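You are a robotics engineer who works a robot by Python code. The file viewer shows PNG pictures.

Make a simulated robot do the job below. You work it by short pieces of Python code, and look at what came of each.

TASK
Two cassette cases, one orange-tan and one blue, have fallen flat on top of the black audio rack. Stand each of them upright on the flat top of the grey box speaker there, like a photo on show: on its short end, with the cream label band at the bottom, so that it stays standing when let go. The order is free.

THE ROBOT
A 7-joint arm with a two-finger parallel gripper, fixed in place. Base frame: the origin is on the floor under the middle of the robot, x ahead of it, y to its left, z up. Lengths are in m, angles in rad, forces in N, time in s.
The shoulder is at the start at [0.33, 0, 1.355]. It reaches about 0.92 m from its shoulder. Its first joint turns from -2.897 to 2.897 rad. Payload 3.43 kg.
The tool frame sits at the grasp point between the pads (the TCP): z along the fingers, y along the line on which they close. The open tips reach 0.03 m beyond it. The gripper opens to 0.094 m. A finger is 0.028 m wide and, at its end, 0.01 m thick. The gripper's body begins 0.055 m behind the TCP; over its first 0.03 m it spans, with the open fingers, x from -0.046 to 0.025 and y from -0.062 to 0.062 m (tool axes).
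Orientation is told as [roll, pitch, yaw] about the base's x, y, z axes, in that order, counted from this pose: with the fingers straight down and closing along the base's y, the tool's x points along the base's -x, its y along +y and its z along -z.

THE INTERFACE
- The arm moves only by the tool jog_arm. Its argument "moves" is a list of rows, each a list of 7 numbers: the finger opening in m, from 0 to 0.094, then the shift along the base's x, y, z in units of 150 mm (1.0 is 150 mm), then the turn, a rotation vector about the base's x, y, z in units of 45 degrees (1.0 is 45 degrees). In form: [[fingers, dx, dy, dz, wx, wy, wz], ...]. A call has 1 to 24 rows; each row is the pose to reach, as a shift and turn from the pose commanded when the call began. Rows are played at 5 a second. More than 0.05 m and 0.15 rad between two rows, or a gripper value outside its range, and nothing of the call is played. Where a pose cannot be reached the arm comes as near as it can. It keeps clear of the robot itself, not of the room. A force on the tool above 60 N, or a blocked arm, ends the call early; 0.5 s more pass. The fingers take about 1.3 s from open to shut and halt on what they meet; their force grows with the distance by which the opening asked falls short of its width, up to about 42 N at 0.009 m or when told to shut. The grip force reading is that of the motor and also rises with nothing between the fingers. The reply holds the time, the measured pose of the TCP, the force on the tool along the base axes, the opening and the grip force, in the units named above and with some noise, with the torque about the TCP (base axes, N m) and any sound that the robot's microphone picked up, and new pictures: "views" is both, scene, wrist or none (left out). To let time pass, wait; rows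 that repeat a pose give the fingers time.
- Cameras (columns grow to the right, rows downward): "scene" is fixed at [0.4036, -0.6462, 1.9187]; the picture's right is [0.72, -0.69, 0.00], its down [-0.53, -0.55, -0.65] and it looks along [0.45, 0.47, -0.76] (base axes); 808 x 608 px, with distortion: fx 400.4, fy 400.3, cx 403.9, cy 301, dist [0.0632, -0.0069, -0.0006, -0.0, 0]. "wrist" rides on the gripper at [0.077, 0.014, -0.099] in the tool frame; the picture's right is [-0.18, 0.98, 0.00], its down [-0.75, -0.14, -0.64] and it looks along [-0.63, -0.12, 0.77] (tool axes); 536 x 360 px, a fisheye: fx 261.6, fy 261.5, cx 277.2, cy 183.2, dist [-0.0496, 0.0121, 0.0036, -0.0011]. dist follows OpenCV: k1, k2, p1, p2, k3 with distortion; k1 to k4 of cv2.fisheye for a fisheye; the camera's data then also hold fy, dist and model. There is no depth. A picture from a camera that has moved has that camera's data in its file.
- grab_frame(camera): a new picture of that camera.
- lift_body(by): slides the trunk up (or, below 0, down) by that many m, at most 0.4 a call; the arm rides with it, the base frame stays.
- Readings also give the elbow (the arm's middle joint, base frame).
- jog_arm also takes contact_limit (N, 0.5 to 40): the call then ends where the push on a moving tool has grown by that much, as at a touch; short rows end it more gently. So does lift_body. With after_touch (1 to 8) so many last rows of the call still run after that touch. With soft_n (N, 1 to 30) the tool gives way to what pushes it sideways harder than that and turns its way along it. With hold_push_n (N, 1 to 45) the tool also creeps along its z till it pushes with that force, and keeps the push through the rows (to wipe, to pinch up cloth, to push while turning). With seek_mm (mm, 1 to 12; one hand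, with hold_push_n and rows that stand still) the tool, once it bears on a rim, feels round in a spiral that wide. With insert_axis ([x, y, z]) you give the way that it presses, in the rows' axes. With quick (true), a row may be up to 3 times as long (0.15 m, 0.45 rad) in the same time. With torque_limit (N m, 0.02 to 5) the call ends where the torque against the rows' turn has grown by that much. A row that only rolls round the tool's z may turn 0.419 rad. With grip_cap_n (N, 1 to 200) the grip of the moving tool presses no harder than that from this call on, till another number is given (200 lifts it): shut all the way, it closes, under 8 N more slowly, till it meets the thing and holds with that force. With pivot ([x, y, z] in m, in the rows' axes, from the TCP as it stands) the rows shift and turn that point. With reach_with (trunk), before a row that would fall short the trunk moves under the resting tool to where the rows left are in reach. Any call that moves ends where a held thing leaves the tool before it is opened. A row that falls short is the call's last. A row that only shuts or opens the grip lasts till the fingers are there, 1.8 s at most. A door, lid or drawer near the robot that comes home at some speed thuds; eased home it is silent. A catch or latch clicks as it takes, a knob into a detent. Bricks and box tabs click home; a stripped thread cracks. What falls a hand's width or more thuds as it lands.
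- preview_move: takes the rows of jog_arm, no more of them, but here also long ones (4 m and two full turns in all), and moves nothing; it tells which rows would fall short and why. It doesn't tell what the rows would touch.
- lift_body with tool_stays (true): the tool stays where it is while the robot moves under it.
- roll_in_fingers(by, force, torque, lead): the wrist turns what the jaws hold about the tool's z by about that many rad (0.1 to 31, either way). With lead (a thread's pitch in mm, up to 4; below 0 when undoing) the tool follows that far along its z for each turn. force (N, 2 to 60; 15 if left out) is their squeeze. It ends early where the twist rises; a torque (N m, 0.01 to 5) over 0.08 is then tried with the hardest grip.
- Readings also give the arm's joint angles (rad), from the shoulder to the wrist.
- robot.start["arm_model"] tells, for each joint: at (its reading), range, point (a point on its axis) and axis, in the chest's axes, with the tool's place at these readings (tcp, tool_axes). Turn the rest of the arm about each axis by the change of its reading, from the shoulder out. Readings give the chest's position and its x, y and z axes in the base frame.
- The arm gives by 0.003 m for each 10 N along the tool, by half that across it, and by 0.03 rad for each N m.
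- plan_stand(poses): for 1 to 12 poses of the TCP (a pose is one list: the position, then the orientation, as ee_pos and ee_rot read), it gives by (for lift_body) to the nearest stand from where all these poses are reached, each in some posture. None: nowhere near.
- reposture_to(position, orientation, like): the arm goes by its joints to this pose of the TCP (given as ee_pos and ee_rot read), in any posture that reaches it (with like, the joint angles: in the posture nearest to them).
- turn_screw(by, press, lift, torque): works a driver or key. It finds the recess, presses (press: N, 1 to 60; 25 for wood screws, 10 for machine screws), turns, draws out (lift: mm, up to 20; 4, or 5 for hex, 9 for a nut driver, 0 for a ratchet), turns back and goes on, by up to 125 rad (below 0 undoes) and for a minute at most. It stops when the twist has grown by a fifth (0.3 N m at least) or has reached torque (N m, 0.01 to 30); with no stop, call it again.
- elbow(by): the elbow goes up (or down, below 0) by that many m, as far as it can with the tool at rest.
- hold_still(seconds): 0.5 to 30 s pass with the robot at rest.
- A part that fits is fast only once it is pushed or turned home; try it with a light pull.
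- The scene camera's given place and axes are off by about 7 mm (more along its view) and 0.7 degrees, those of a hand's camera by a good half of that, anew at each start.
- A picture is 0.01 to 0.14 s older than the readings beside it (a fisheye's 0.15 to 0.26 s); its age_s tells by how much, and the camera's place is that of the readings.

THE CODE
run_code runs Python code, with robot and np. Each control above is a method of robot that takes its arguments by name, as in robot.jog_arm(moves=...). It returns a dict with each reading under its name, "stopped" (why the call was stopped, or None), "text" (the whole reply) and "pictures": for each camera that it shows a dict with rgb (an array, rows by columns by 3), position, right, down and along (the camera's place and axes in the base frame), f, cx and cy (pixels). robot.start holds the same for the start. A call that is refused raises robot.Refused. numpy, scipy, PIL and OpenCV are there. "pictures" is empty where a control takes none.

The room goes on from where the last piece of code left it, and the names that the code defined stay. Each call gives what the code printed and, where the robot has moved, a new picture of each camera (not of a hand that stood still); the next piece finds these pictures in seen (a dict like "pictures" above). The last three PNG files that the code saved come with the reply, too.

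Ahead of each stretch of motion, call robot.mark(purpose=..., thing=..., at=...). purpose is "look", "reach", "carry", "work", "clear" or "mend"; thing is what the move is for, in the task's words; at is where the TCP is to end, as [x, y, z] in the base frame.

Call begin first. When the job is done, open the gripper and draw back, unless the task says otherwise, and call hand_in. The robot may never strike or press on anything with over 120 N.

Request:
begin()

```text
The code runs in /workdir/runs/start0.
time_s: 0.0
ee_pos: [0.7111, -0.0337, 1.488]
ee_rot: [0.0, 0.0, -0.001]
contact_force: [0.2, 0.4, 0.4]
moment: [-0.03, 0.01, -0.01]
finger_gap: 0.0941
finger_force: 0.1
joint angles: [1.04, 1.995, -0.852, 1.916, 2.283, -2.011, 1.204]
elbow: [0.5186, -0.2717, 1.5314]
trunk travel left (down, up): [-0.55, 0.06]
chest position: [0.3299, -0.0007, 1.3548]
chest axes: [[1.0, 0.0, -0.0002], [0.0, 1.0, 0.0], [0.0002, 0.0, 1.0]]
at 0 s; pictures: scene, wrist
```

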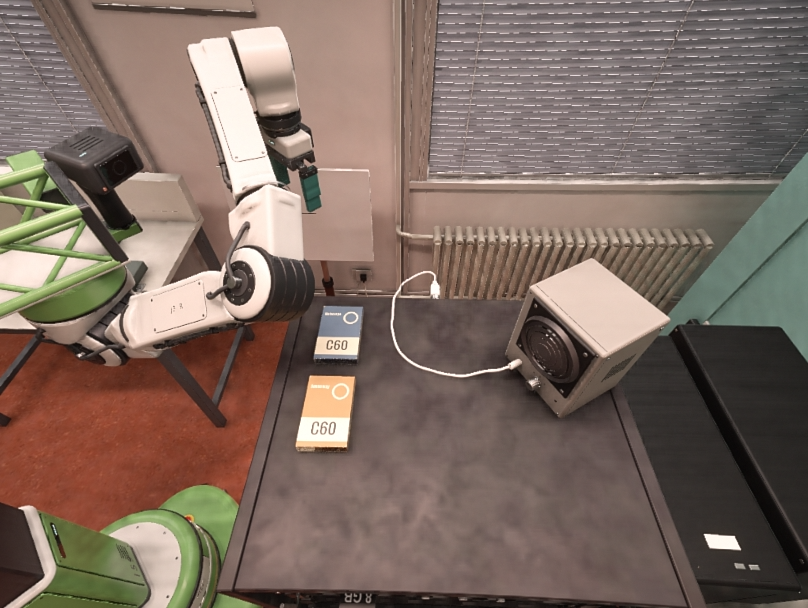

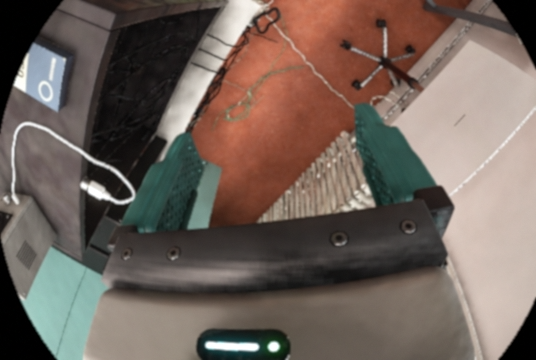

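```python
import cv2, json
from PIL import Image
s=robot.start
for k,v in s.items():
    if k!='pictures': print(k, v)
for c,p in s['pictures'].items():
    print(c,{k:(v if k!='rgb' else v.shape) for k,v in p.items()})
im=s['pictures']['scene']['rgb']
def zoom(im,x0,y0,x1,y1,k,name):
    c=cv2.resize(im[y0:y1,x0:x1],None,fx=k,fy=k,interpolation=cv2.INTER_CUBIC)
    Image.fromarray(c).save(name)
zoom(im,270,285,400,465,6,'a.png')
zoom(im,490,245,690,430,5,'b.png')
zoom(s['pictures']['wrist']['rgb'],0,0,536,360,2,'c.png')
```

```text
stopped None
text time_s: 0.0
ee_pos: [0.7111, -0.0337, 1.488]
ee_rot: [0.0, 0.0, -0.001]
contact_force: [0.2, 0.4, 0.4]
moment: [-0.03, 0.01, -0.01]
finger_gap: 0.0941
finger_force: 0.1
joint angles: [1.04, 1.995, -0.852, 1.916, 2.283, -2.011, 1.204]
elbow: [0.5186, -0.2717, 1.5314]
trunk travel left (down, up): [-0.55, 0.06]
chest position: [0.3299, -0.0007, 1.3548]
chest axes: [[1.0, 0.0, -0.0002], [0.0, 1.0, 0.0], [0.0002, 0.0, 1.0]]
time_s 0.0
ee_pos [0.7111, -0.0337, 1.488]
ee_rot [0.0, 0.0, -0.001]
contact_force [0.2, 0.4, 0.4]
moment [-0.03, 0.01, -0.01]
finger_gap 0.0941
finger_force 0.1
joint angles [1.04, 1.995, -0.852, 1.916, 2.283, -2.011, 1.204]
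elbow [0.5186, -0.2717, 1.5314]
trunk travel left (down, up) [-0.55, 0.06]
chest position [0.3299, -0.0007, 1.3548]
chest axes [[1.0, 0.0, -0.0002], [0.0, 1.0, 0.0], [0.0002, 0.0, 1.0]]
arm_model {'at': [1.03952, 1.99561, -0.85155, 1.91585, 2.28219, -2.0101, 1.20375], 'range': [[-2.86234, 2.86234], [-1.15192, 2.16421], [-2.56563, 2.56563], [0.03491, 2.56563], [-2.86234, 2.86234], [-2.00713, 2.00713], [-3.00197, 3.00197]], 'point': [[-0.0003, 0.0, 0.1003], [-0.0002, 0.0, 0.0003], [0.0511, -0.0874, 0.0462], [0.1902, -0.2683, 0.1758], [0.2471, -0.1993, 0.2427], [0.3801, -0.0335, 0.3379], [0.3801, -0.0335, 0.2679]], 'axis': [[0.0002, 0.0, -1.0], [-0.8621, -0.5067, -0.0001], [0.4616, -0.7855, 0.4123], [-0.7252, -0.0665, 0.6853], [0.3247, 0.8447, 0.4255], [0.9334, -0.3589, 0.0002], [0.0003, 0.0002, -1.0]], 'slides': [False, False, False, False, False, False, False], 'tcp': [0.3801, -0.0335, 0.1329], 'tool_axes': [[-1.0, 0.0001, -0.0003], [0.0001, 1.0, 0.0002], [0.0003, 0.0002, -1.0]]}
scene {'position': array([ 0.4036, -0.6462,  1.9187]), 'right': array([ 0.723 , -0.6909,  0.    ]), 'down': array([-0.5276, -0.552 , -0.6457]), 'along': array([ 0.4461,  0.4668, -0.7636]), 'f': 400.4, 'cx': 403.9, 'cy': 301.0, 'fy': 400.3, 'dist': array([ 0.0632, -0.0069, -0.0006, -0.    ,  0.    ]), 'model': 'radial', 'age_s': 0.08, 'rgb': (608, 808, 3)}
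wrist {'position': array([ 0.6337, -0.0189,  1.5867]), 'right': array([1.823e-01, 9.833e-01, 5.000e-04]), 'down': array([ 0.7531, -0.1399,  0.6428]), 'along': array([ 0.6321, -0.1169, -0.7661]), 'f': 261.6, 'cx': 277.2, 'cy': 183.2, 'fy': 261.5, 'dist': array([-0.0496,  0.0121,  0.0036, -0.0011]), 'model': 'fisheye', 'age_s': 0.213, 'rgb': (360, 536, 3)}
at 0 s; pictures: a.png, b.png, c.png
```

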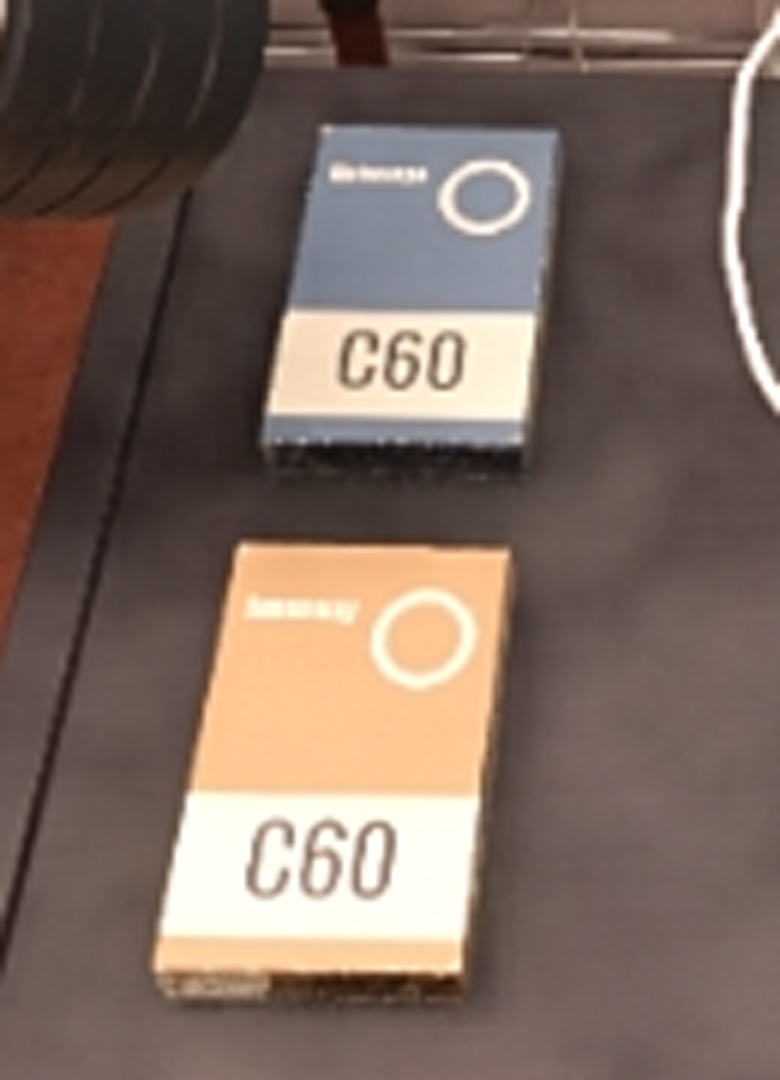

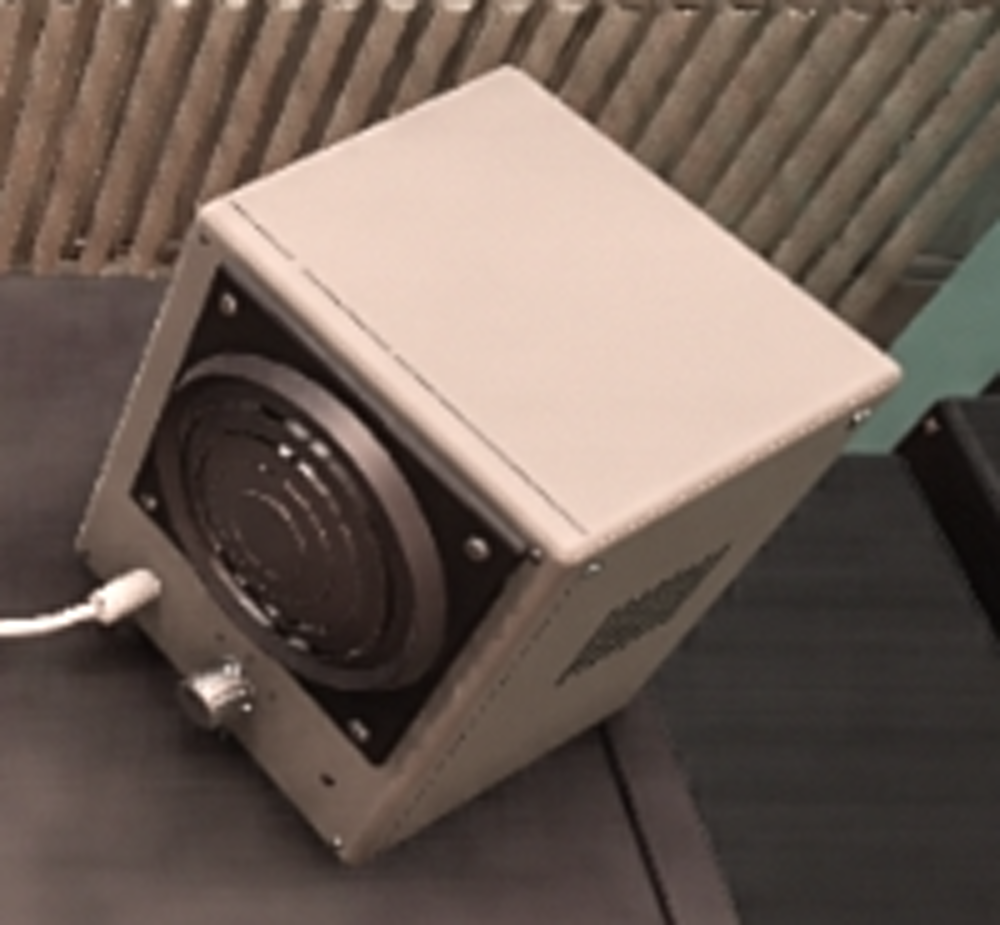

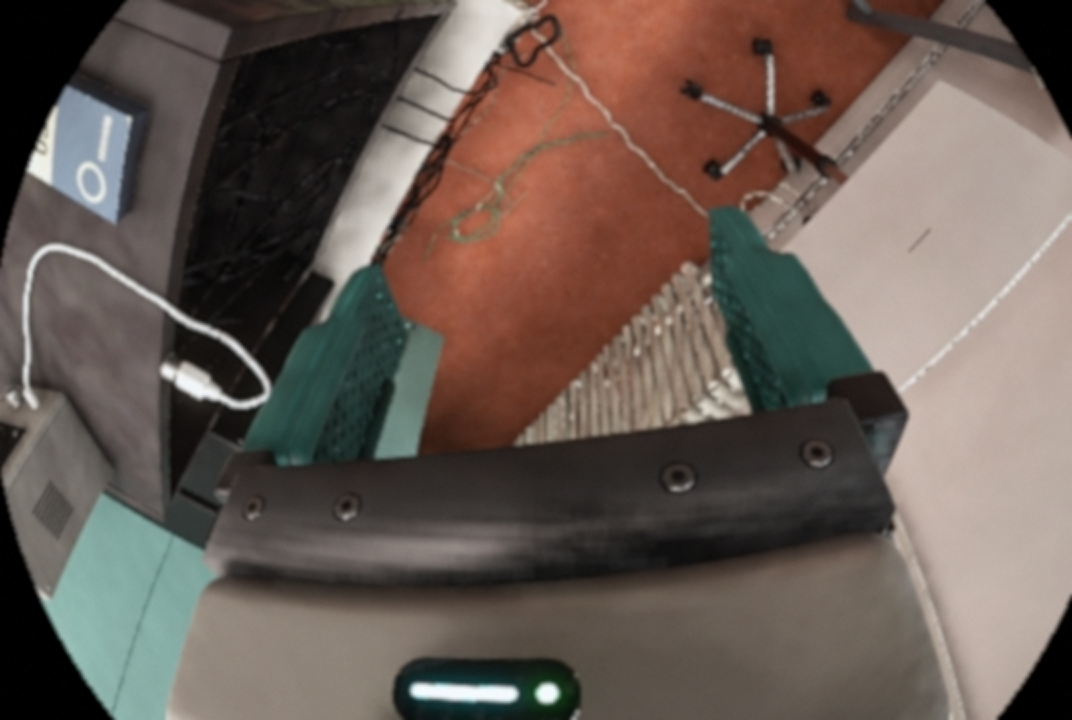

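```python
def ray(p,uv):
    K=np.array([[p['f'],0,p['cx']],[0,p['fy'],p['cy']],[0,0,1]])
    u=np.array(uv,float).reshape(-1,1,2)
    if p['model']=='fisheye':
        n=cv2.fisheye.undistortPoints(u,K,np.array(p['dist'],float))
    else:
        n=cv2.undistortPoints(u,K,np.array(p['dist'],float))
    n=n.reshape(-1,2)
    d=n[:,:1]*p['right']+n[:,1:]*p['down']+p['along']
    return d/np.linalg.norm(d,axis=1,keepdims=True)
def proj(p,X):
    X=np.array(X,float).reshape(-1,3)-p['position']
    c=np.stack([X@p['right'],X@p['down'],X@p['along']],1)
    if p['model']=='fisheye':
        r=np.hypot(c[:,0],c[:,1]); th=np.arctan2(r,c[:,2]); k=p['dist']
        td=th*(1+k[0]*th**2+k[1]*th**4+k[2]*th**6+k[3]*th**8)
        return np.stack([p['f']*td*c[:,0]/r+p['cx'],p['fy']*td*c[:,1]/r+p['cy']],1)
    K=np.array([[p['f'],0,p['cx']],[0,p['fy'],p['cy']],[0,0,1]])
    return cv2.projectPoints(c,np.zeros(3),np.zeros(3),K,np.array(p['dist'],float))[0].reshape(-1,2)
def onz(p,uv,z):
    d=ray(p,uv); return p['position']+d*((z-p['position'][2])/d[:,2:])
def tri(obs):
    A=np.zeros((3,3));b=np.zeros(3)
    for p,uv in obs:
        d=ray(p,uv)[0];M=np.eye(3)-np.outer(d,d);A+=M;b+=M@p['position']
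    X=np.linalg.solve(A,b)
    return X,[np.round(proj(p,X)[0]-uv,1) for p,uv in obs]
def uz(pts,x0,y0,k): return (np.array(pts,float)+0.5)/k-0.5+[x0,y0]
np.set_printoptions(precision=4,suppress=True)
S0=s['pictures']['scene'];W0=s['pictures']['wrist']
zoom(W0['rgb'],0,20,160,310,4,'c.png')
blue=uz([(322,127),(558,130),(525,443),(263,443)],270,285,6)
oran=uz([(238,543),(513,548),(464,972),(155,970)],270,285,6)
print(tri([(S0,blue[0]),(W0,uz((135,113),0,0,2))]))
print(tri([(S0,blue[1]),(W0,uz((117,223),0,0,2))]))
print(tri([(S0,uz((484,197),270,285,6)),(W0,uz((92,182),0,0,2))]))
for z in (1.2,1.25,1.3):
  for q in (blue,oran):
    P=onz(S0,q,z);print(z,P.mean(0),np.linalg.norm(P-np.roll(P,-1,0),axis=1))
```

```text
(array([ 0.608 , -0.2261,  1.3783]), [array([-1.1,  0.5]), array([0.1, 1.9])])
(array([ 0.6569, -0.2753,  1.3791]), [array([-0.7,  0.5]), array([0.1, 1.2])])
(array([ 0.6261, -0.28  ,  1.3797]), [array([-0.5,  0.3]), array([0.1, 0.9])])
1.2 [ 0.6608 -0.1707  1.2   ] [0.0912 0.1414 0.091  0.1426]
1.2 [ 0.532 -0.3    1.2  ] [0.0927 0.1419 0.0916 0.1428]
1.25 [ 0.6429 -0.2038  1.25  ] [0.0849 0.1316 0.0847 0.1327]
1.25 [ 0.5231 -0.3241  1.25  ] [0.0862 0.1321 0.0852 0.1329]
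1.3 [ 0.625  -0.2369  1.3   ] [0.0786 0.1218 0.0783 0.1228]
1.3 [ 0.5141 -0.3482  1.3   ] [0.0798 0.1222 0.0789 0.123 ]
at 0 s; pictures: c.png
```

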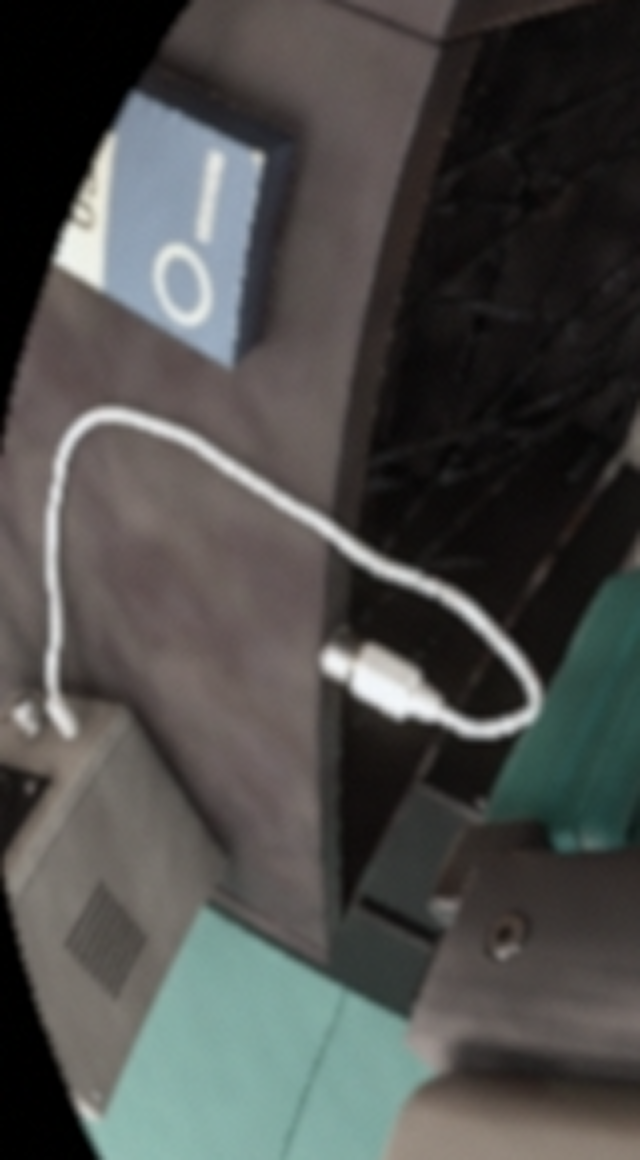

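```python
zt=1.374; zr=zt-0.017
for q in (blue,oran):
    P=onz(S0,q,zt);print(P,P.mean(0),np.linalg.norm(P-np.roll(P,-1,0),axis=1))
    u=(P[0]+P[1]-P[2]-P[3]);print('up dir',np.degrees(np.arctan2(u[1],u[0])))
    u=(P[1]+P[2]-P[0]-P[3]);print('right dir',np.degrees(np.arctan2(u[1],u[0])))
top=uz([(197,210),(510,62),(905,372),(565,562)],490,245,5)
bot=uz([(75,545),(350,866)],490,245,5)
B=onz(S0,bot,zr);print('bot',B, np.linalg.norm(B[0]-B[1]))
for z in (1.48,1.5,1.52,1.54,1.56):
    P=onz(S0,top,z);print(z,P[:,:2].ravel(),np.linalg.norm(P-np.roll(P,-1,0),axis=1))
print('rack',onz(S0,[(300,296),(222,592),(700,604),(620,385),(520,300)],zr))
print(tri([(S0,bot[0]),(W0,uz((128,708),0,20,4))]))
print(tri([(S0,top[1]),(W0,uz((100,1122),0,20,4))]))
print('cable',onz(S0,[(393,320),(410,362),(460,376),(510,367)],zr))
print(tri([(S0,(436,297)),(W0,uz((335,660),0,20,4))]))
print(tri([(S0,(428,272)),(W0,uz((535,715),0,20,4))]))
```

```text
[[ 0.6116 -0.2231  1.374 ]
 [ 0.6608 -0.2717  1.374 ]
 [ 0.5857 -0.3482  1.374 ]
 [ 0.536  -0.3004  1.374 ]] [ 0.5986 -0.2858  1.374 ] [0.0692 0.1072 0.069  0.1081]
up dir 45.54689517075073
right dir -44.26940251619973
[[ 0.5141 -0.3205  1.374 ]
 [ 0.5636 -0.3703  1.374 ]
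 [ 0.4877 -0.4465  1.374 ]
 [ 0.4382 -0.3978  1.374 ]] [ 0.5009 -0.3838  1.374 ] [0.0703 0.1076 0.0694 0.1083]
up dir 45.33352047113025
right dir -44.84168799330235
bot [[ 0.7732 -0.4994  1.357 ]
 [ 0.7417 -0.6208  1.357 ]] 0.12548833800500353
1.48 [ 0.812  -0.4851  0.9332 -0.5152  0.8979 -0.6497  0.7775 -0.6189] [0.1249 0.1391 0.1243 0.1382]
1.5 [ 0.7934 -0.4924  0.9091 -0.5212  0.8754 -0.6495  0.7604 -0.6201] [0.1192 0.1327 0.1186 0.1319]
1.52 [ 0.7748 -0.4998  0.8849 -0.5271  0.8528 -0.6494  0.7434 -0.6214] [0.1135 0.1264 0.113  0.1256]
1.54 [ 0.7562 -0.5071  0.8608 -0.5331  0.8303 -0.6492  0.7263 -0.6226] [0.1078 0.12   0.1073 0.1193]
1.56 [ 0.7375 -0.5145  0.8366 -0.5391  0.8078 -0.6491  0.7093 -0.6239] [0.1021 0.1137 0.1016 0.113 ]
rack [[ 0.6012 -0.1614  1.357 ]
 [ 0.293  -0.4695  1.357 ]
 [ 0.6664 -0.8354  1.357 ]
 [ 0.8548 -0.6542  1.357 ]
 [ 0.8871 -0.448   1.357 ]]
(array([ 0.7653, -0.5022,  1.3672]), [array([-0.4,  0.5]), array([0.1, 0.5])])
(array([ 0.8714, -0.5305,  1.5298]), [array([-0.3,  0.8]), array([0.1, 0.5])])
cable [[ 0.6875 -0.3213  1.357 ]
 [ 0.6492 -0.4036  1.357 ]
 [ 0.6885 -0.4765  1.357 ]
 [ 0.7589 -0.5207  1.357 ]]
(array([ 0.7774, -0.3379,  1.3572]), [array([-1.1,  1.4]), array([0.3, 2.1])])
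(array([ 0.8281, -0.2713,  1.3404]), [array([-0.3,  0.4]), array([0.1, 0.6])])
at 0 s; pictures: none, as the robot has not moved
```

```python
from scipy.spatial.transform import Rotation as Rot, Slerp
from scipy.optimize import least_squares
am=s['arm_model'];q0=np.array(am['at']);PT=np.array(am['point']);AX=np.array(am['axis']);RG=np.array(am['range'])
chest=np.array(s['chest position'])
R0=np.diag([-1.,1,-1])
def fk(q,ch=chest):
    R=np.eye(3);t=np.zeros(3);pts=[]
    for i in range(7):
        pts.append(R@PT[i]+t+ch)
        Ri=Rot.from_rotvec(AX[i]/np.linalg.norm(AX[i])*(q[i]-q0[i])).as_matrix()
        t=t+R@(PT[i]-Ri@PT[i]);R=R@Ri
    return R@np.array(am['tcp'])+t+ch, R@np.array(am['tool_axes']).T, np.array(pts)
def rpy2R(r): return Rot.from_euler('xyz',r).as_matrix()@R0
def R2rpy(R): return Rot.from_matrix(R@R0.T).as_euler('xyz')
def ik(p,R,qs,ch=chest,w=0.01):
    def f(q):
        a,b,_=fk(q,ch)
        return np.r_[a-p,0.3*Rot.from_matrix(b@R.T).as_rotvec(),w*(q-qs)]
    r=least_squares(f,np.clip(qs,RG[:,0]+1e-4,RG[:,1]-1e-4),bounds=(RG[:,0],RG[:,1]))
    return r.x,np.linalg.norm(r.fun[:6])
def hd(a): a=np.radians(a); return np.array([np.cos(a),np.sin(a),0])
Z=np.array([0,0,1.])
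def toolR(u,n,a):
    a=np.radians(a); z=-n*np.cos(a)-u*np.sin(a); x=-u*np.cos(a)+n*np.sin(a)
    return np.stack([x,np.cross(z,x),z],1)
cb=np.array([0.5986,-0.2858,1.366]);co=np.array([0.5009,-0.3838,1.366]);sp=np.array([0.812,-0.575,1.522])
for a in (0,15,25,35,45):
  for nm,c in (('blue',cb),('oran',co)):
    R=toolR(hd(45.4),Z,a);p=c+0.015*hd(45.4)-0.02*R[:,2]
    q,e=ik(p,R,q0,w=0.002);print(a,nm,q.round(2),round(e,4),fk(q)[2][3])
    for h in (166,140):
        R2=toolR(Z,hd(h),a);p2=sp+Z*0.07-0.02*R2[:,2]
        q2,e=ik(p2,R2,q,w=0.002);print('    place',h,q2.round(2),round(e,4),fk(q2)[2][3], )
    print('   ',robot.plan_stand(poses=[list(p)+list(R2rpy(R)),list(p2)+list(R2rpy(R2))])['text'])
zoom(S0['rgb'],250,100,350,230,7,'a.png')
```

```text
0 blue [ 1.69  1.73 -0.92  2.14  2.09 -2.01 -0.17] 0.0 [ 0.3165 -0.3647  1.4351]
    place 166 [ 1.47  1.5  -0.71  1.39  1.26 -0.82  0.  ] 0.0 [ 0.3926 -0.3683  1.358 ]
    place 140 [ 1.34  1.42 -0.75  1.53  0.44 -1.02  0.56] 0.0001 [ 0.4389 -0.3562  1.3274]
solution.py:74: UserWarning: Gimbal lock detected. Setting third angle to zero since it is not possible to uniquely determine all angles.
    by: 0.0
0 oran [ 2.    1.73 -0.96  2.07  2.05 -2.01 -0.57] 0.0 [ 0.206  -0.343   1.4365]
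    place 166 [ 1.48  1.51 -0.73  1.39  1.27 -0.81  0.01] 0.0 [ 0.3894 -0.3688  1.3604]
    place 140 [ 1.32  1.41 -0.71  1.53  0.43 -1.03  0.53] 0.0001 [ 0.4454 -0.3538  1.3234]
    by: 0.0
15 blue [ 1.65  1.93 -1.09  2.14  2.09 -2.01 -0.18] 0.0 [ 0.3349 -0.3434  1.5021]
    place 166 [ 1.53  1.77 -0.93  1.22  1.56 -0.92 -0.01] 0.0 [ 0.3745 -0.3588  1.449 ]
    place 140 [ 1.46  1.7  -0.98  1.43  0.83 -1.11  0.66] 0.0 [ 0.3999 -0.3605  1.4235]
    by: 0.0
15 oran [ 1.98  1.89 -1.08  2.14  1.98 -2.01 -0.54] 0.0 [ 0.222  -0.3321  1.4879]
    place 166 [ 1.53  1.76 -0.93  1.22  1.55 -0.93 -0.01] 0.0 [ 0.3752 -0.3589  1.4481]
    place 140 [ 1.44  1.67 -0.93  1.43  0.8  -1.14  0.63] 0.0 [ 0.4079 -0.3603  1.4153]
    by: 0.0
25 blue [ 1.61  2.06 -1.21  2.14  2.09 -2.01 -0.18] 0.0 [ 0.3536 -0.3227  1.5417]
    place 166 [ 1.48  1.93 -1.06  1.02  1.75 -1.05 -0.1 ] 0.0 [ 0.3927 -0.3374  1.5026]
    place 140 [ 1.49  1.91 -1.15  1.3   1.17 -1.1   0.64] 0.0 [ 0.3908 -0.3416  1.4934]
    by: 0.0
25 oran [ 1.95  1.99 -1.18  2.18  1.93 -2.01 -0.51] 0.0 [ 0.2383 -0.3223  1.5204]
    place 166 [ 1.47  1.91 -1.02  1.02  1.71 -1.07 -0.09] 0.0 [ 0.3958 -0.3392  1.4969]
    place 140 [ 1.47  1.87 -1.09  1.3   1.11 -1.15  0.61] 0.0 [ 0.3993 -0.3448  1.4809]
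    by: 0.0
35 blue [ 1.54  2.16 -1.35  2.15  2.08 -2.01 -0.18] 0.006 [ 0.3751 -0.3024  1.5695]
    place 166 [ 1.3   2.06 -1.18  0.64  1.85 -1.26 -0.26] 0.0002 [ 0.45   -0.2993  1.5432]
    place 140 [ 1.43  2.1  -1.36  1.08  1.53 -1.13  0.5 ] 0.0 [ 0.4114 -0.3078  1.5502]
    by: 0.0
35 oran [ 1.91  2.1  -1.29  2.23  1.88 -2.01 -0.48] 0.0 [ 0.2592 -0.3102  1.5509]
    place 166 [ 1.29  2.04 -1.11  0.65  1.77 -1.29 -0.25] 0.0002 [ 0.4516 -0.3018  1.5382]
    place 140 [ 1.41  2.05 -1.26  1.08  1.44 -1.19  0.49] 0.0 [ 0.4173 -0.3148  1.5361]
    by: 0.0
45 blue [ 1.49  2.16 -1.45  2.2   2.01 -2.01 -0.14] 0.0392 [ 0.3923 -0.3016  1.5662]
    place 166 [ 1.13  2.08 -1.04  0.4   1.58 -1.47 -0.33] 0.0209 [ 0.494  -0.27    1.5539]
    place 140 [ 1.16  2.16 -1.48  0.6   1.69 -1.33  0.22] 0.0002 [ 0.4869 -0.2654  1.5655]
    by: None
45 oran [ 1.86  2.16 -1.4   2.28  1.81 -2.01 -0.44] 0.0111 [ 0.2784 -0.3027  1.5677]
    place 166 [ 1.13  2.08 -1.04  0.4   1.58 -1.48 -0.33] 0.0209 [ 0.494  -0.2701  1.5538]
    place 140 [ 1.16  2.14 -1.41  0.6   1.61 -1.36  0.23] 0.0002 [ 0.4881 -0.2681  1.5611]
    by: None
at 0 s; pictures: scene, wrist, a.png
```

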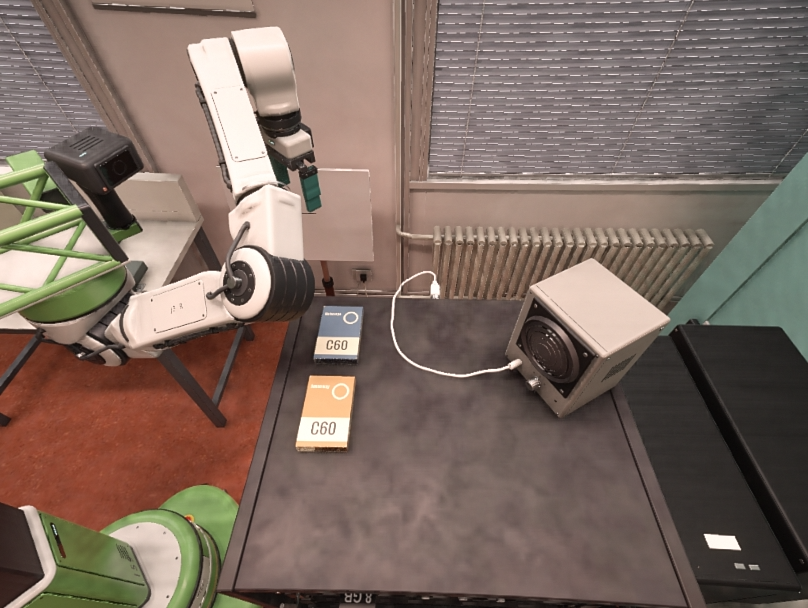

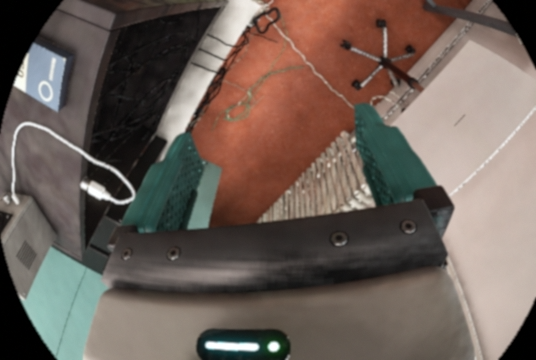

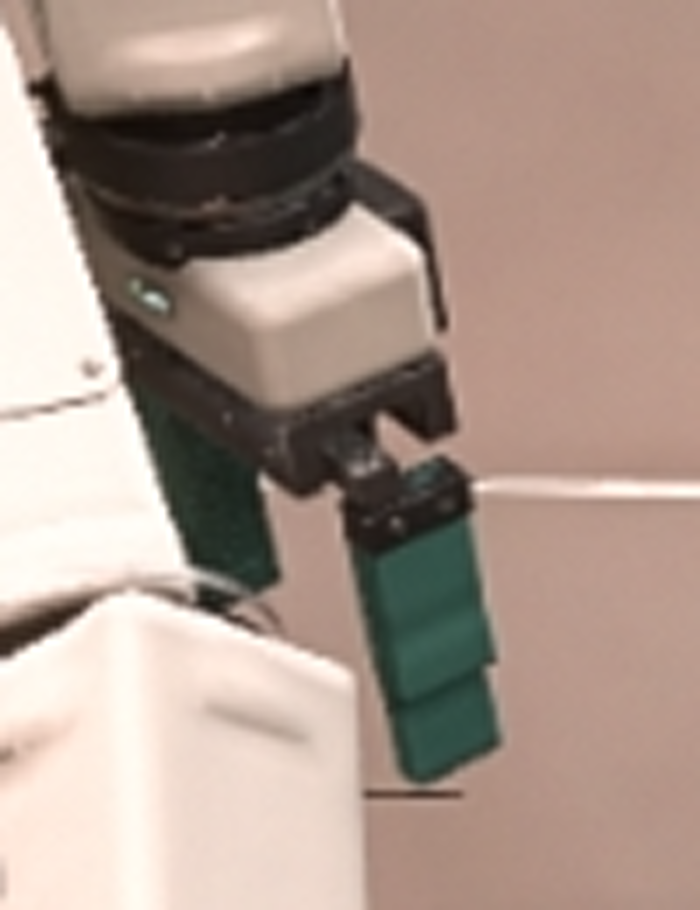

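```python
A=22
st={'p':np.array(s['ee_pos']),'R':rpy2R(s['ee_rot']),'q':np.array(s['joint angles']),'ch':chest}
def upd(r):
    st['p']=np.array(r['ee_pos']);st['R']=rpy2R(r['ee_rot']);st['q']=np.array(r['joint angles']);st['ch']=np.array(r['chest position'])
    return r
def row(g,p,R,p0=None,R0_=None):
    p0=st['p'] if p0 is None else p0; Rr=st['R'] if R0_ is None else R0_
    return [float(g)]+list((np.array(p)-p0)/0.15)+list(Rot.from_matrix(R@Rr.T).as_rotvec()/(np.pi/4))
def ease(n):
    t=np.arange(1,n+1)/n
    return 0.35*t+0.65*(t*t*(3-2*t))
def bez(P,t):
    P=[np.array(x,float) for x in P]
    while len(P)>1: P=[a*(1-t)+b*t for a,b in zip(P[:-1],P[1:])]
    return P[0]
def path(P,Ra,Rb,n,r0=0,r1=1):
    sl=Slerp([0,1],Rot.from_matrix([Ra,Rb]));out=[]
    for t in ease(n):
        k=np.clip((t-r0)/(r1-r0),0,1)
        out.append((bez(P,t),sl(k).as_matrix()))
    return out
def check(ps,q=None,show=True):
    q=st['q'] if q is None else q
    pp,RR=None,None
    for p,R in ps:
        q,e=ik(p,R,q,st['ch'],w=0.003)
        d=(0,0) if pp is None else (np.linalg.norm(p-pp),Rot.from_matrix(R@RR.T).magnitude())
        pp,RR=p,R
        if show: print(p.round(3),q.round(2),round(e,4),fk(q,st['ch'])[2][3].round(3),np.round(d,3))
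    return q
def grasp(c,h,zrack,off=0.010,clear=0.0025):
    R=toolR(hd(h),Z,A)
    T=np.array([c[0],c[1],zrack+clear+0.014*np.sin(np.radians(A))])+off*hd(h)
    return T-0.03*R[:,2],R
pg,Rg=grasp(cb,45.6,1.357)
pre=pg+np.array([0,0,0.06])+0.01*hd(45.6)
ps=path([st['p'],(st['p']+pre)/2+[0,0,0.015],pre],st['R'],Rg,12)
check(ps)
rows=[row(0.094,p,R) for p,R in ps]
print(robot.preview_move(moves=rows)['text'])
```

```text
[ 0.707 -0.043  1.488] [ 1.07  2.01 -0.86  1.91  2.3  -2.01  1.14] 0.0 [ 0.511 -0.272  1.536] [0 0]
[ 0.701 -0.058  1.487] [ 1.12  2.03 -0.88  1.91  2.32 -2.01  1.04] 0.0 [ 0.497 -0.277  1.542] [0.016 0.057]
[ 0.694 -0.077  1.486] [ 1.18  2.06 -0.9   1.91  2.35 -2.01  0.92] 0.0 [ 0.478 -0.282  1.55 ] [0.02  0.073]
[ 0.685 -0.099  1.484] [ 1.25  2.09 -0.93  1.91  2.37 -2.01  0.77] 0.0 [ 0.458 -0.286  1.559] [0.024 0.085]
[ 0.676 -0.123  1.481] [ 1.32  2.12 -0.96  1.91  2.38 -2.01  0.6 ] 0.0 [ 0.436 -0.288  1.568] [0.026 0.093]
[ 0.666 -0.149  1.478] [ 1.39  2.15 -1.    1.91  2.38 -2.01  0.42] 0.0 [ 0.415 -0.288  1.577] [0.027 0.097]
[ 0.656 -0.174  1.474] [ 1.45  2.16 -1.02  1.93  2.36 -2.01  0.27] 0.0037 [ 0.397 -0.291  1.579] [0.027 0.097]
[ 0.646 -0.198  1.469] [ 1.51  2.16 -1.04  1.96  2.32 -2.01  0.12] 0.0078 [ 0.381 -0.295  1.578] [0.026 0.093]
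[ 0.638 -0.22   1.464] [ 1.56  2.16 -1.07  1.98  2.28 -2.01 -0.02] 0.0102 [ 0.367 -0.298  1.578] [0.024 0.085]
[ 0.63  -0.239  1.459] [ 1.59  2.16 -1.09  1.99  2.24 -2.01 -0.13] 0.0111 [ 0.356 -0.299  1.577] [0.021 0.073]
[ 0.624 -0.254  1.455] [ 1.62  2.16 -1.11  2.    2.21 -2.01 -0.22] 0.0108 [ 0.348 -0.3    1.577] [0.016 0.057]
[ 0.62  -0.263  1.453] [ 1.64  2.16 -1.12  2.01  2.19 -2.01 -0.28] 0.0103 [ 0.343 -0.301  1.576] [0.011 0.037]
would fall short: row 5, 6, 7, 8, 9, 10, 11, 12 (row 5: the arm would meet the robot's body; short by 0.014 m and 0.052 rad; another posture of the arm reaches the last pose; with reach_with the robot looks for a place from which the rows are in reach)
at 0 s; pictures: scene, wrist
```

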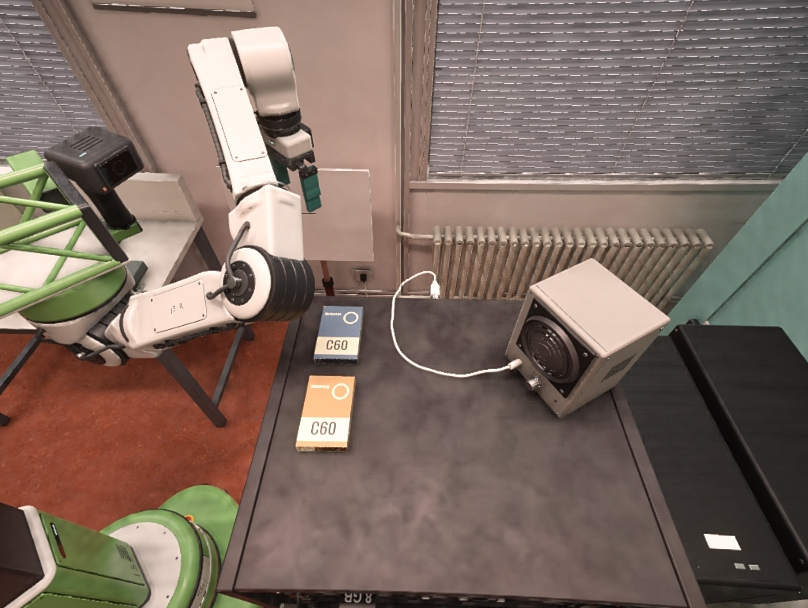

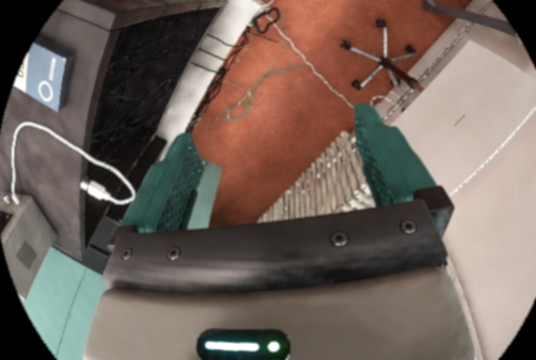

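```python
def place(R_g,p_g,c,h_case,pos,hface):
    # rigid map: lying case (centre c, up heading h_case) -> standing with bottom centre at pos, facing hface
    u=hd(h_case);Ca=np.stack([u,Z,np.cross(u,Z)],1)
    n=hd(hface);Cb=np.stack([Z,n,np.cross(Z,n)],1)
    M=Cb@Ca.T
    return np.array(pos)+Z*0.0545+M@(p_g-c), M@R_g
fr=hd(166);lf=np.cross(Z,-fr)
for dz in (0,0.055):
 for A in (10,15,20,25):
  for nm,c,pos in (('blue',cb,sp-0.026*fr+0.012*lf),('oran',co,sp+0.022*fr-0.012*lf)):
    pg,Rg=grasp(c,45.6,1.357)
    pre=pg+np.array([0,0,0.05])+0.005*hd(45.6)
    pp,Rp=place(Rg,pg,c,45.6,pos,166)
    o=np.array([0,0,dz])
    ps=path([st['p']+o,(st['p']+o+pre)/2,pre],st['R'],Rg,6)+[(pg,Rg)]
    ps+=path([pg,pg+[0,0,0.10],pp+0.15*fr+[0,0,0.05],pp+[0,0,0.025]],Rg,Rp,14,0.08,0.9)+[(pp,Rp)]
    ps=[(p-o,R) for p,R in ps]
    q=st['q'];Q=[]
    for p,R in ps:
        q,e=ik(p,R,q,w=0.003);Q.append(np.r_[q,e,fk(q)[2][3,2]+dz])
    Q=np.array(Q)
    print(dz,A,nm,'maxq2',Q[:,1].max().round(2),'err',Q[:,7].max().round(3),'elb',Q[:,8].min().round(3),robot.preview_move(moves=[row(0.094,p,R) for p,R in ps])['text'][:200])
```

```text
0 10 blue maxq2 2.02 err 0.0 elb 1.416 every row is in reach
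0 10 oran maxq2 2.0 err 0.0 elb 1.429 every row is in reach
0 15 blue maxq2 2.08 err 0.0 elb 1.445 every row is in reach
0 15 oran maxq2 2.06 err 0.0 elb 1.453 every row is in reach
0 20 blue maxq2 2.15 err 0.0 elb 1.473 would fall short: row 4, 5, 6, 7 (row 4: the arm would meet the robot's body; short by 0.044 m and 0.14 rad; another posture of the arm reaches the last pose; with reach_with the robot looks for a pla
0 20 oran maxq2 2.11 err 0.0 elb 1.476 would fall short: row 4, 5, 6 (row 4: the arm would meet the robot's body; short by 0.028 m and 0.07 rad; another posture of the arm reaches the last pose; with reach_with the robot looks for a place 
0 25 blue maxq2 2.16 err 0.013 elb 1.494 would fall short: row 3, 4, 5, 6, 7, 8, 9, 10, 11, 12 (row 3: the arm would meet the robot's body; short by 0.032 m and 0.122 rad; another posture of the arm reaches the last pose; with reach_with the
0 25 oran maxq2 2.16 err 0.0 elb 1.497 would fall short: row 3, 4, 5, 6, 7, 8, 9, 10, 11 (row 3: the arm would meet the robot's body; short by 0.04 m and 0.087 rad; another posture of the arm reaches the last pose; with reach_with the robo
0.055 10 blue maxq2 1.98 err 0.0 elb 1.411 every row is in reach
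0.055 10 oran maxq2 1.98 err 0.0 elb 1.42 every row is in reach
0.055 15 blue maxq2 1.99 err 0.0 elb 1.44 every row is in reach
0.055 15 oran maxq2 1.99 err 0.0 elb 1.446 every row is in reach
0.055 20 blue maxq2 2.02 err 0.0 elb 1.469 every row is in reach
0.055 20 oran maxq2 2.01 err 0.0 elb 1.472 every row is in reach
0.055 25 blue maxq2 2.08 err 0.0 elb 1.498 every row is in reach
0.055 25 oran maxq2 2.05 err 0.0 elb 1.496 every row is in reach
at 0 s; pictures: scene, wrist
```

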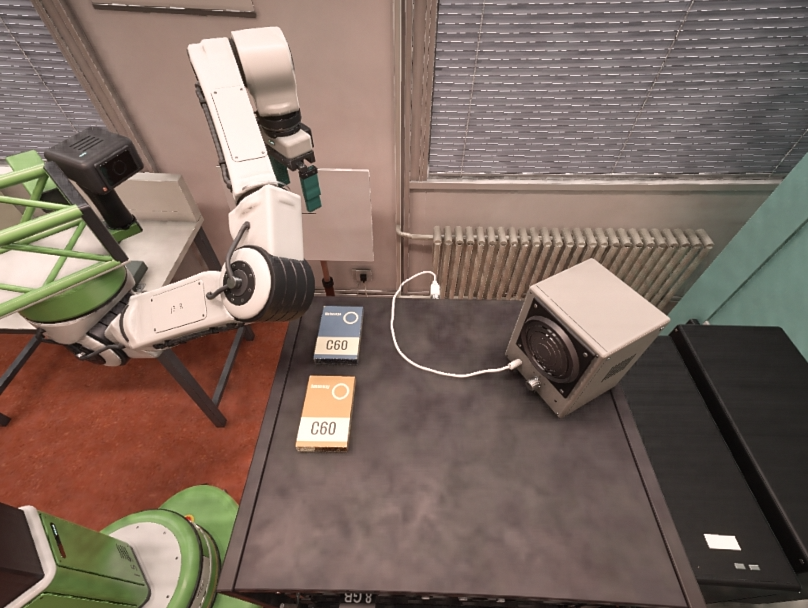

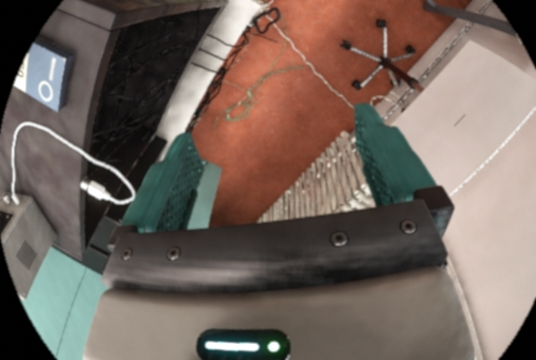

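```python
A=22
pg,Rg=grasp(cb,45.6,1.357)
pre=pg+np.array([0,0,0.05])+0.005*hd(45.6)
robot.mark(purpose='reach',thing='blue cassette case',at=list(pg))
r=upd(robot.lift_body(by=0.055));print(r['text'])
ps=path([st['p'],(st['p']+pre)/2+[0,0,-0.01],pre],st['R'],Rg,12)
rows=[row(0.094,p,R) for p,R in ps]
t=robot.preview_move(moves=rows)['text'];print(t)
if t.startswith('every'):
    r=upd(robot.jog_arm(moves=rows));print(r['text']);print(pre,R2rpy(Rg))
```

```text
time_s: 1.3
ee_pos: [0.7114, -0.0342, 1.5416]
ee_rot: [0.0, 0.0, -0.001]
contact_force: [0.3, 0.4, 0.4]
moment: [-0.02, -0.03, -0.02]
finger_gap: 0.0941
finger_force: 0.1
joint angles: [1.04, 1.998, -0.853, 1.915, 2.283, -2.009, 1.203]
elbow: [0.5189, -0.2686, 1.5827]
trunk travel left (down, up): [-0.605, 0.005]
chest position: [0.3307, 0.0001, 1.4085]
chest axes: [[1.0, 0.0, -0.0002], [0.0, 1.0, 0.0], [0.0002, 0.0, 1.0]]
every row is in reach
time_s: 4.0
ee_pos: [0.6176, -0.2659, 1.4423]
ee_rot: [0.002, 0.385, 0.795]
contact_force: [0.5, 0.8, 0.2]
moment: [0.0, 0.0, 0.0]
finger_gap: 0.0941
finger_force: 0.1
joint angles: [1.614, 2.028, -1.171, 2.131, 2.101, -2.011, -0.182]
elbow: [0.3467, -0.3271, 1.5878]
joints allow a turn about the tool's z of: [0.349, -2.793]
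trunk travel left (down, up): [-0.605, 0.005]
chest position: [0.3295, 0.0003, 1.4103]
chest axes: [[1.0, 0.0001, -0.0001], [-0.0001, 1.0, 0.0], [0.0001, 0.0, 1.0]]
[ 0.617  -0.2671  1.4426] [0.     0.384  0.7959]
at 4 s; pictures: scene, wrist
```

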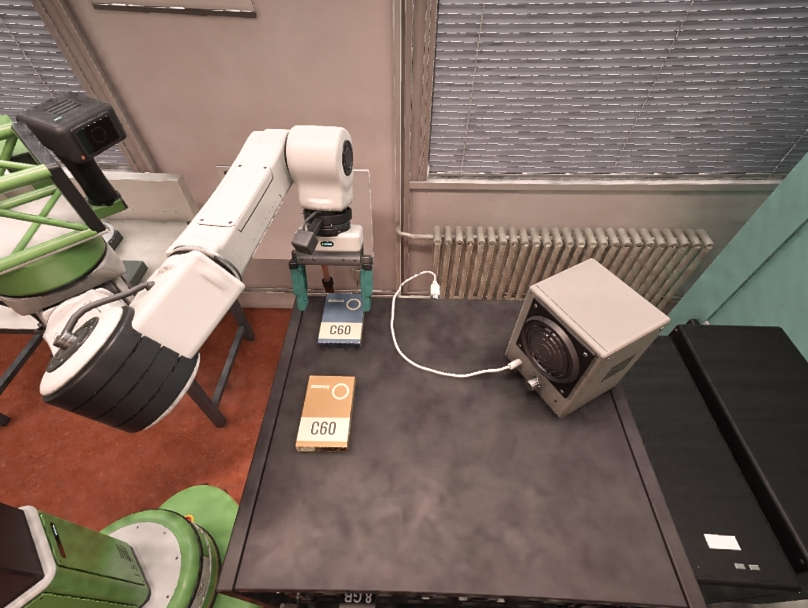

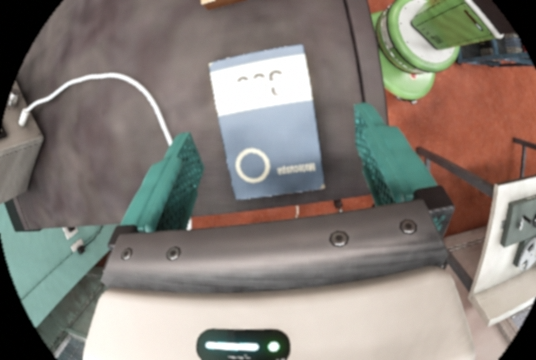

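```python
S1=seen['scene'];W1=seen['wrist']
zoom(S1['rgb'],270,240,400,400,6,'a.png')
zoom(W1['rgb'],170,0,400,220,5,'b.png')
print({k:v for k,v in W1.items() if k!='rgb'})
```

```text
{'position': array([ 0.5825, -0.2813,  1.5646]), 'right': array([-0.5815,  0.8107, -0.0675]), 'down': array([0.7588, 0.5705, 0.3142]), 'along': array([ 0.2932,  0.1314, -0.947 ]), 'f': 261.6, 'cx': 277.2, 'cy': 183.2, 'fy': 261.5, 'dist': array([-0.0496,  0.0121,  0.0036, -0.0011]), 'model': 'fisheye', 'age_s': 0.206}
at 4 s; pictures: a.png, b.png
```

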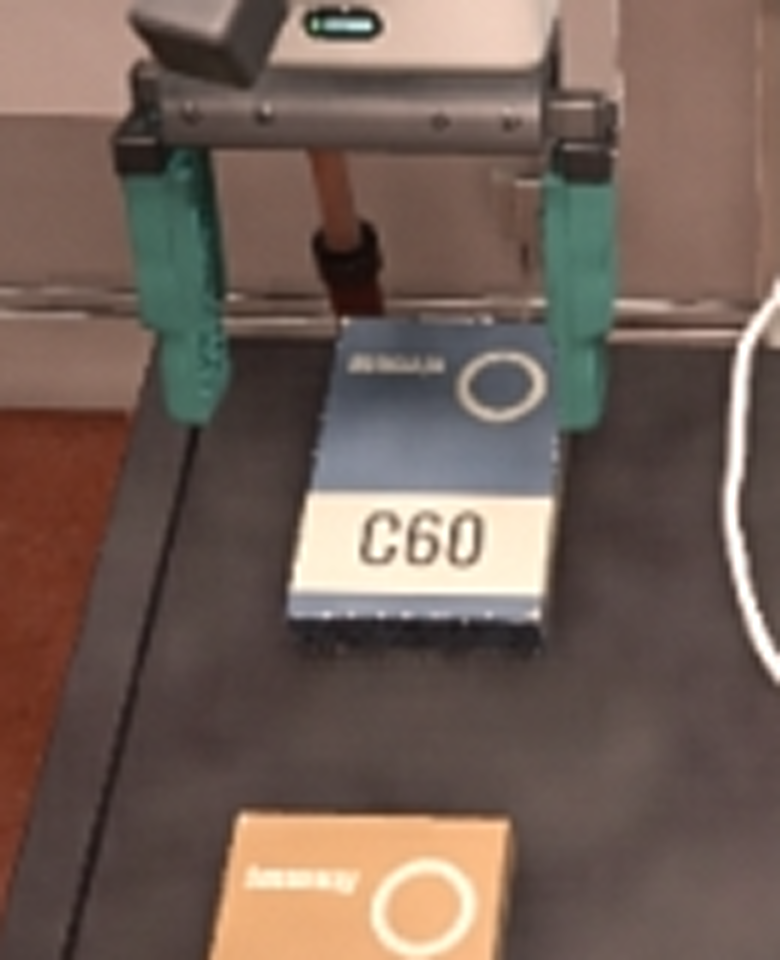

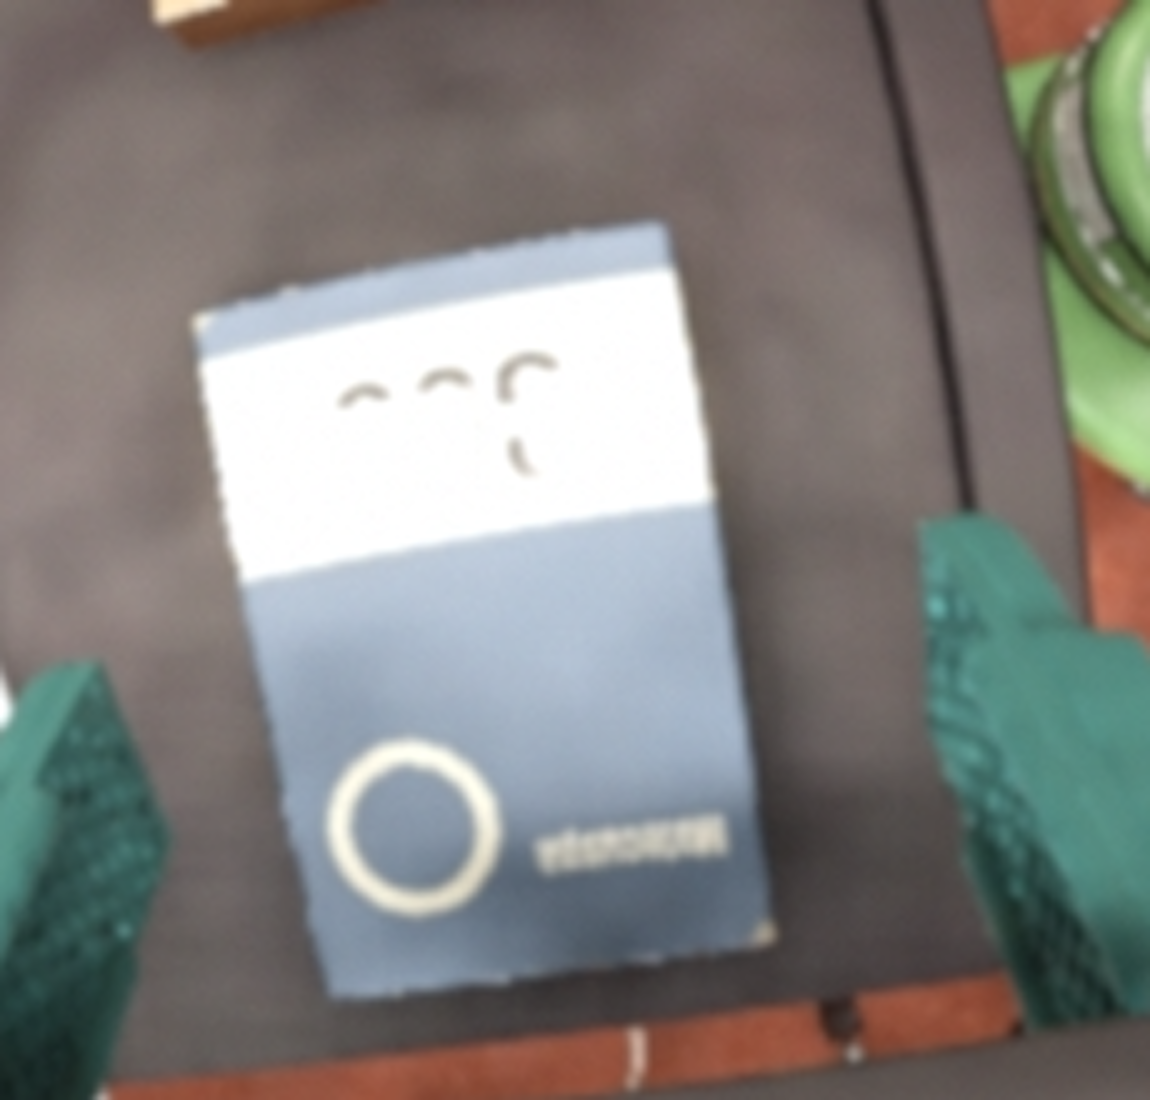

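```python
bs=uz([(340,320),(567,323),(543,617),(287,615)],270,240,6)
bw=uz([(777,940),(330,998),(192,316),(665,220)],170,0,5)
for a,b in zip(bs,bw): print(tri([(S1,a),(W1,b)]))
for z in (1.37,1.374,1.378):
  for p,q in ((S1,bs),(W1,bw)):
    P=onz(p,q,z);u=(P[0]+P[1]-P[2]-P[3]);print(z,P.mean(0),np.linalg.norm(P-np.roll(P,-1,0),axis=1),np.degrees(np.arctan2(u[1],u[0])))
print(tri([(S0,oran[1]),(W1,uz((157,22),170,0,5))]))
# finger tip corners as check of the wrist camera
for sy in (-1,1):
    for sx in (-1,1):
        print(sy,sx,(proj(W1,st['p']+st['R']@np.array([0.014*sx,0.047*sy,0.03]))[0]-[170,0]+0.5)*5-0.5)
g=robot.grab_frame(camera='scene')
zoom(g['pictures']['scene']['rgb'],270,240,400,400,6,'a.png')
```

```text
(array([ 0.6145, -0.2365,  1.4164]), [array([-0.7,  0.2]), array([-1.8,  1. ])])
(array([ 0.6613, -0.2752,  1.4067]), [array([-1.5,  1.6]), array([-3.3,  4.3])])
(array([ 0.5959, -0.3431,  1.4009]), [array([-1.5,  0.8]), array([-3.1,  2.4])])
(array([ 0.5504, -0.2988,  1.4033]), [array([-0.1,  0. ]), array([-0.2,  0.1])])
1.37 [ 0.6224 -0.2622  1.37  ] [0.0689 0.1075 0.0701 0.1079] 46.14137937027385
1.37 [ 0.6092 -0.2879  1.37  ] [0.073  0.1124 0.073  0.113 ] 45.39393704170083
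1.374 [ 0.6208 -0.265   1.374 ] [0.0684 0.1067 0.0696 0.1071] 46.14137937027388
1.374 [ 0.6086 -0.2877  1.374 ] [0.0715 0.1101 0.0715 0.1107] 45.393937041700795
1.378 [ 0.6192 -0.2678  1.378 ] [0.0679 0.106  0.0691 0.1063] 46.14137937027394
1.378 [ 0.6081 -0.2876  1.378 ] [0.07   0.1078 0.07   0.1084] 45.39393704170083
(array([ 0.5592, -0.3789,  1.3906]), [array([ 0.3, -0.1]), array([ 0.6, -0.4])])
-1 -1 [204.6794 878.1319]
-1 1 [130.1859 697.2373]
1 -1 [937.0421 768.3635]
1 1 [931.9188 564.2877]
at 4 s; pictures: a.png
```

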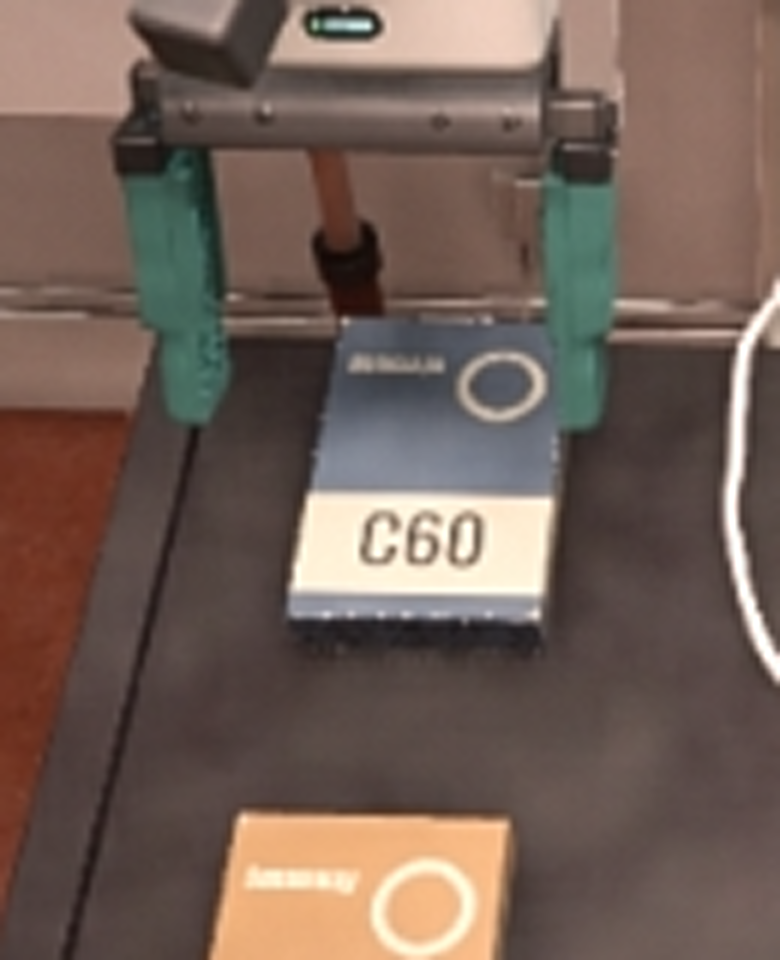

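```python
g=robot.grab_frame(camera='wrist');print(g['text']);W1b=g['pictures']['wrist']
print(W1b['position'],W1b['along'])
try: upd(g)
except Exception as e: print(e)
T1=(st['p'].copy(),st['R'].copy());T0=(np.array(s['ee_pos']),rpy2R(s['ee_rot']))
zoom(W1b['rgb'],170,0,400,220,5,'a.png')
zoom(W1b['rgb'],0,50,200,260,5,'b.png')
zoom(S1['rgb'],285,265,385,325,10,'c.png')
```

```text
taken
[ 0.5825 -0.2813  1.5646] [ 0.2932  0.1314 -0.947 ]
'ee_pos'
at 4 s; pictures: a.png, b.png, c.png
```

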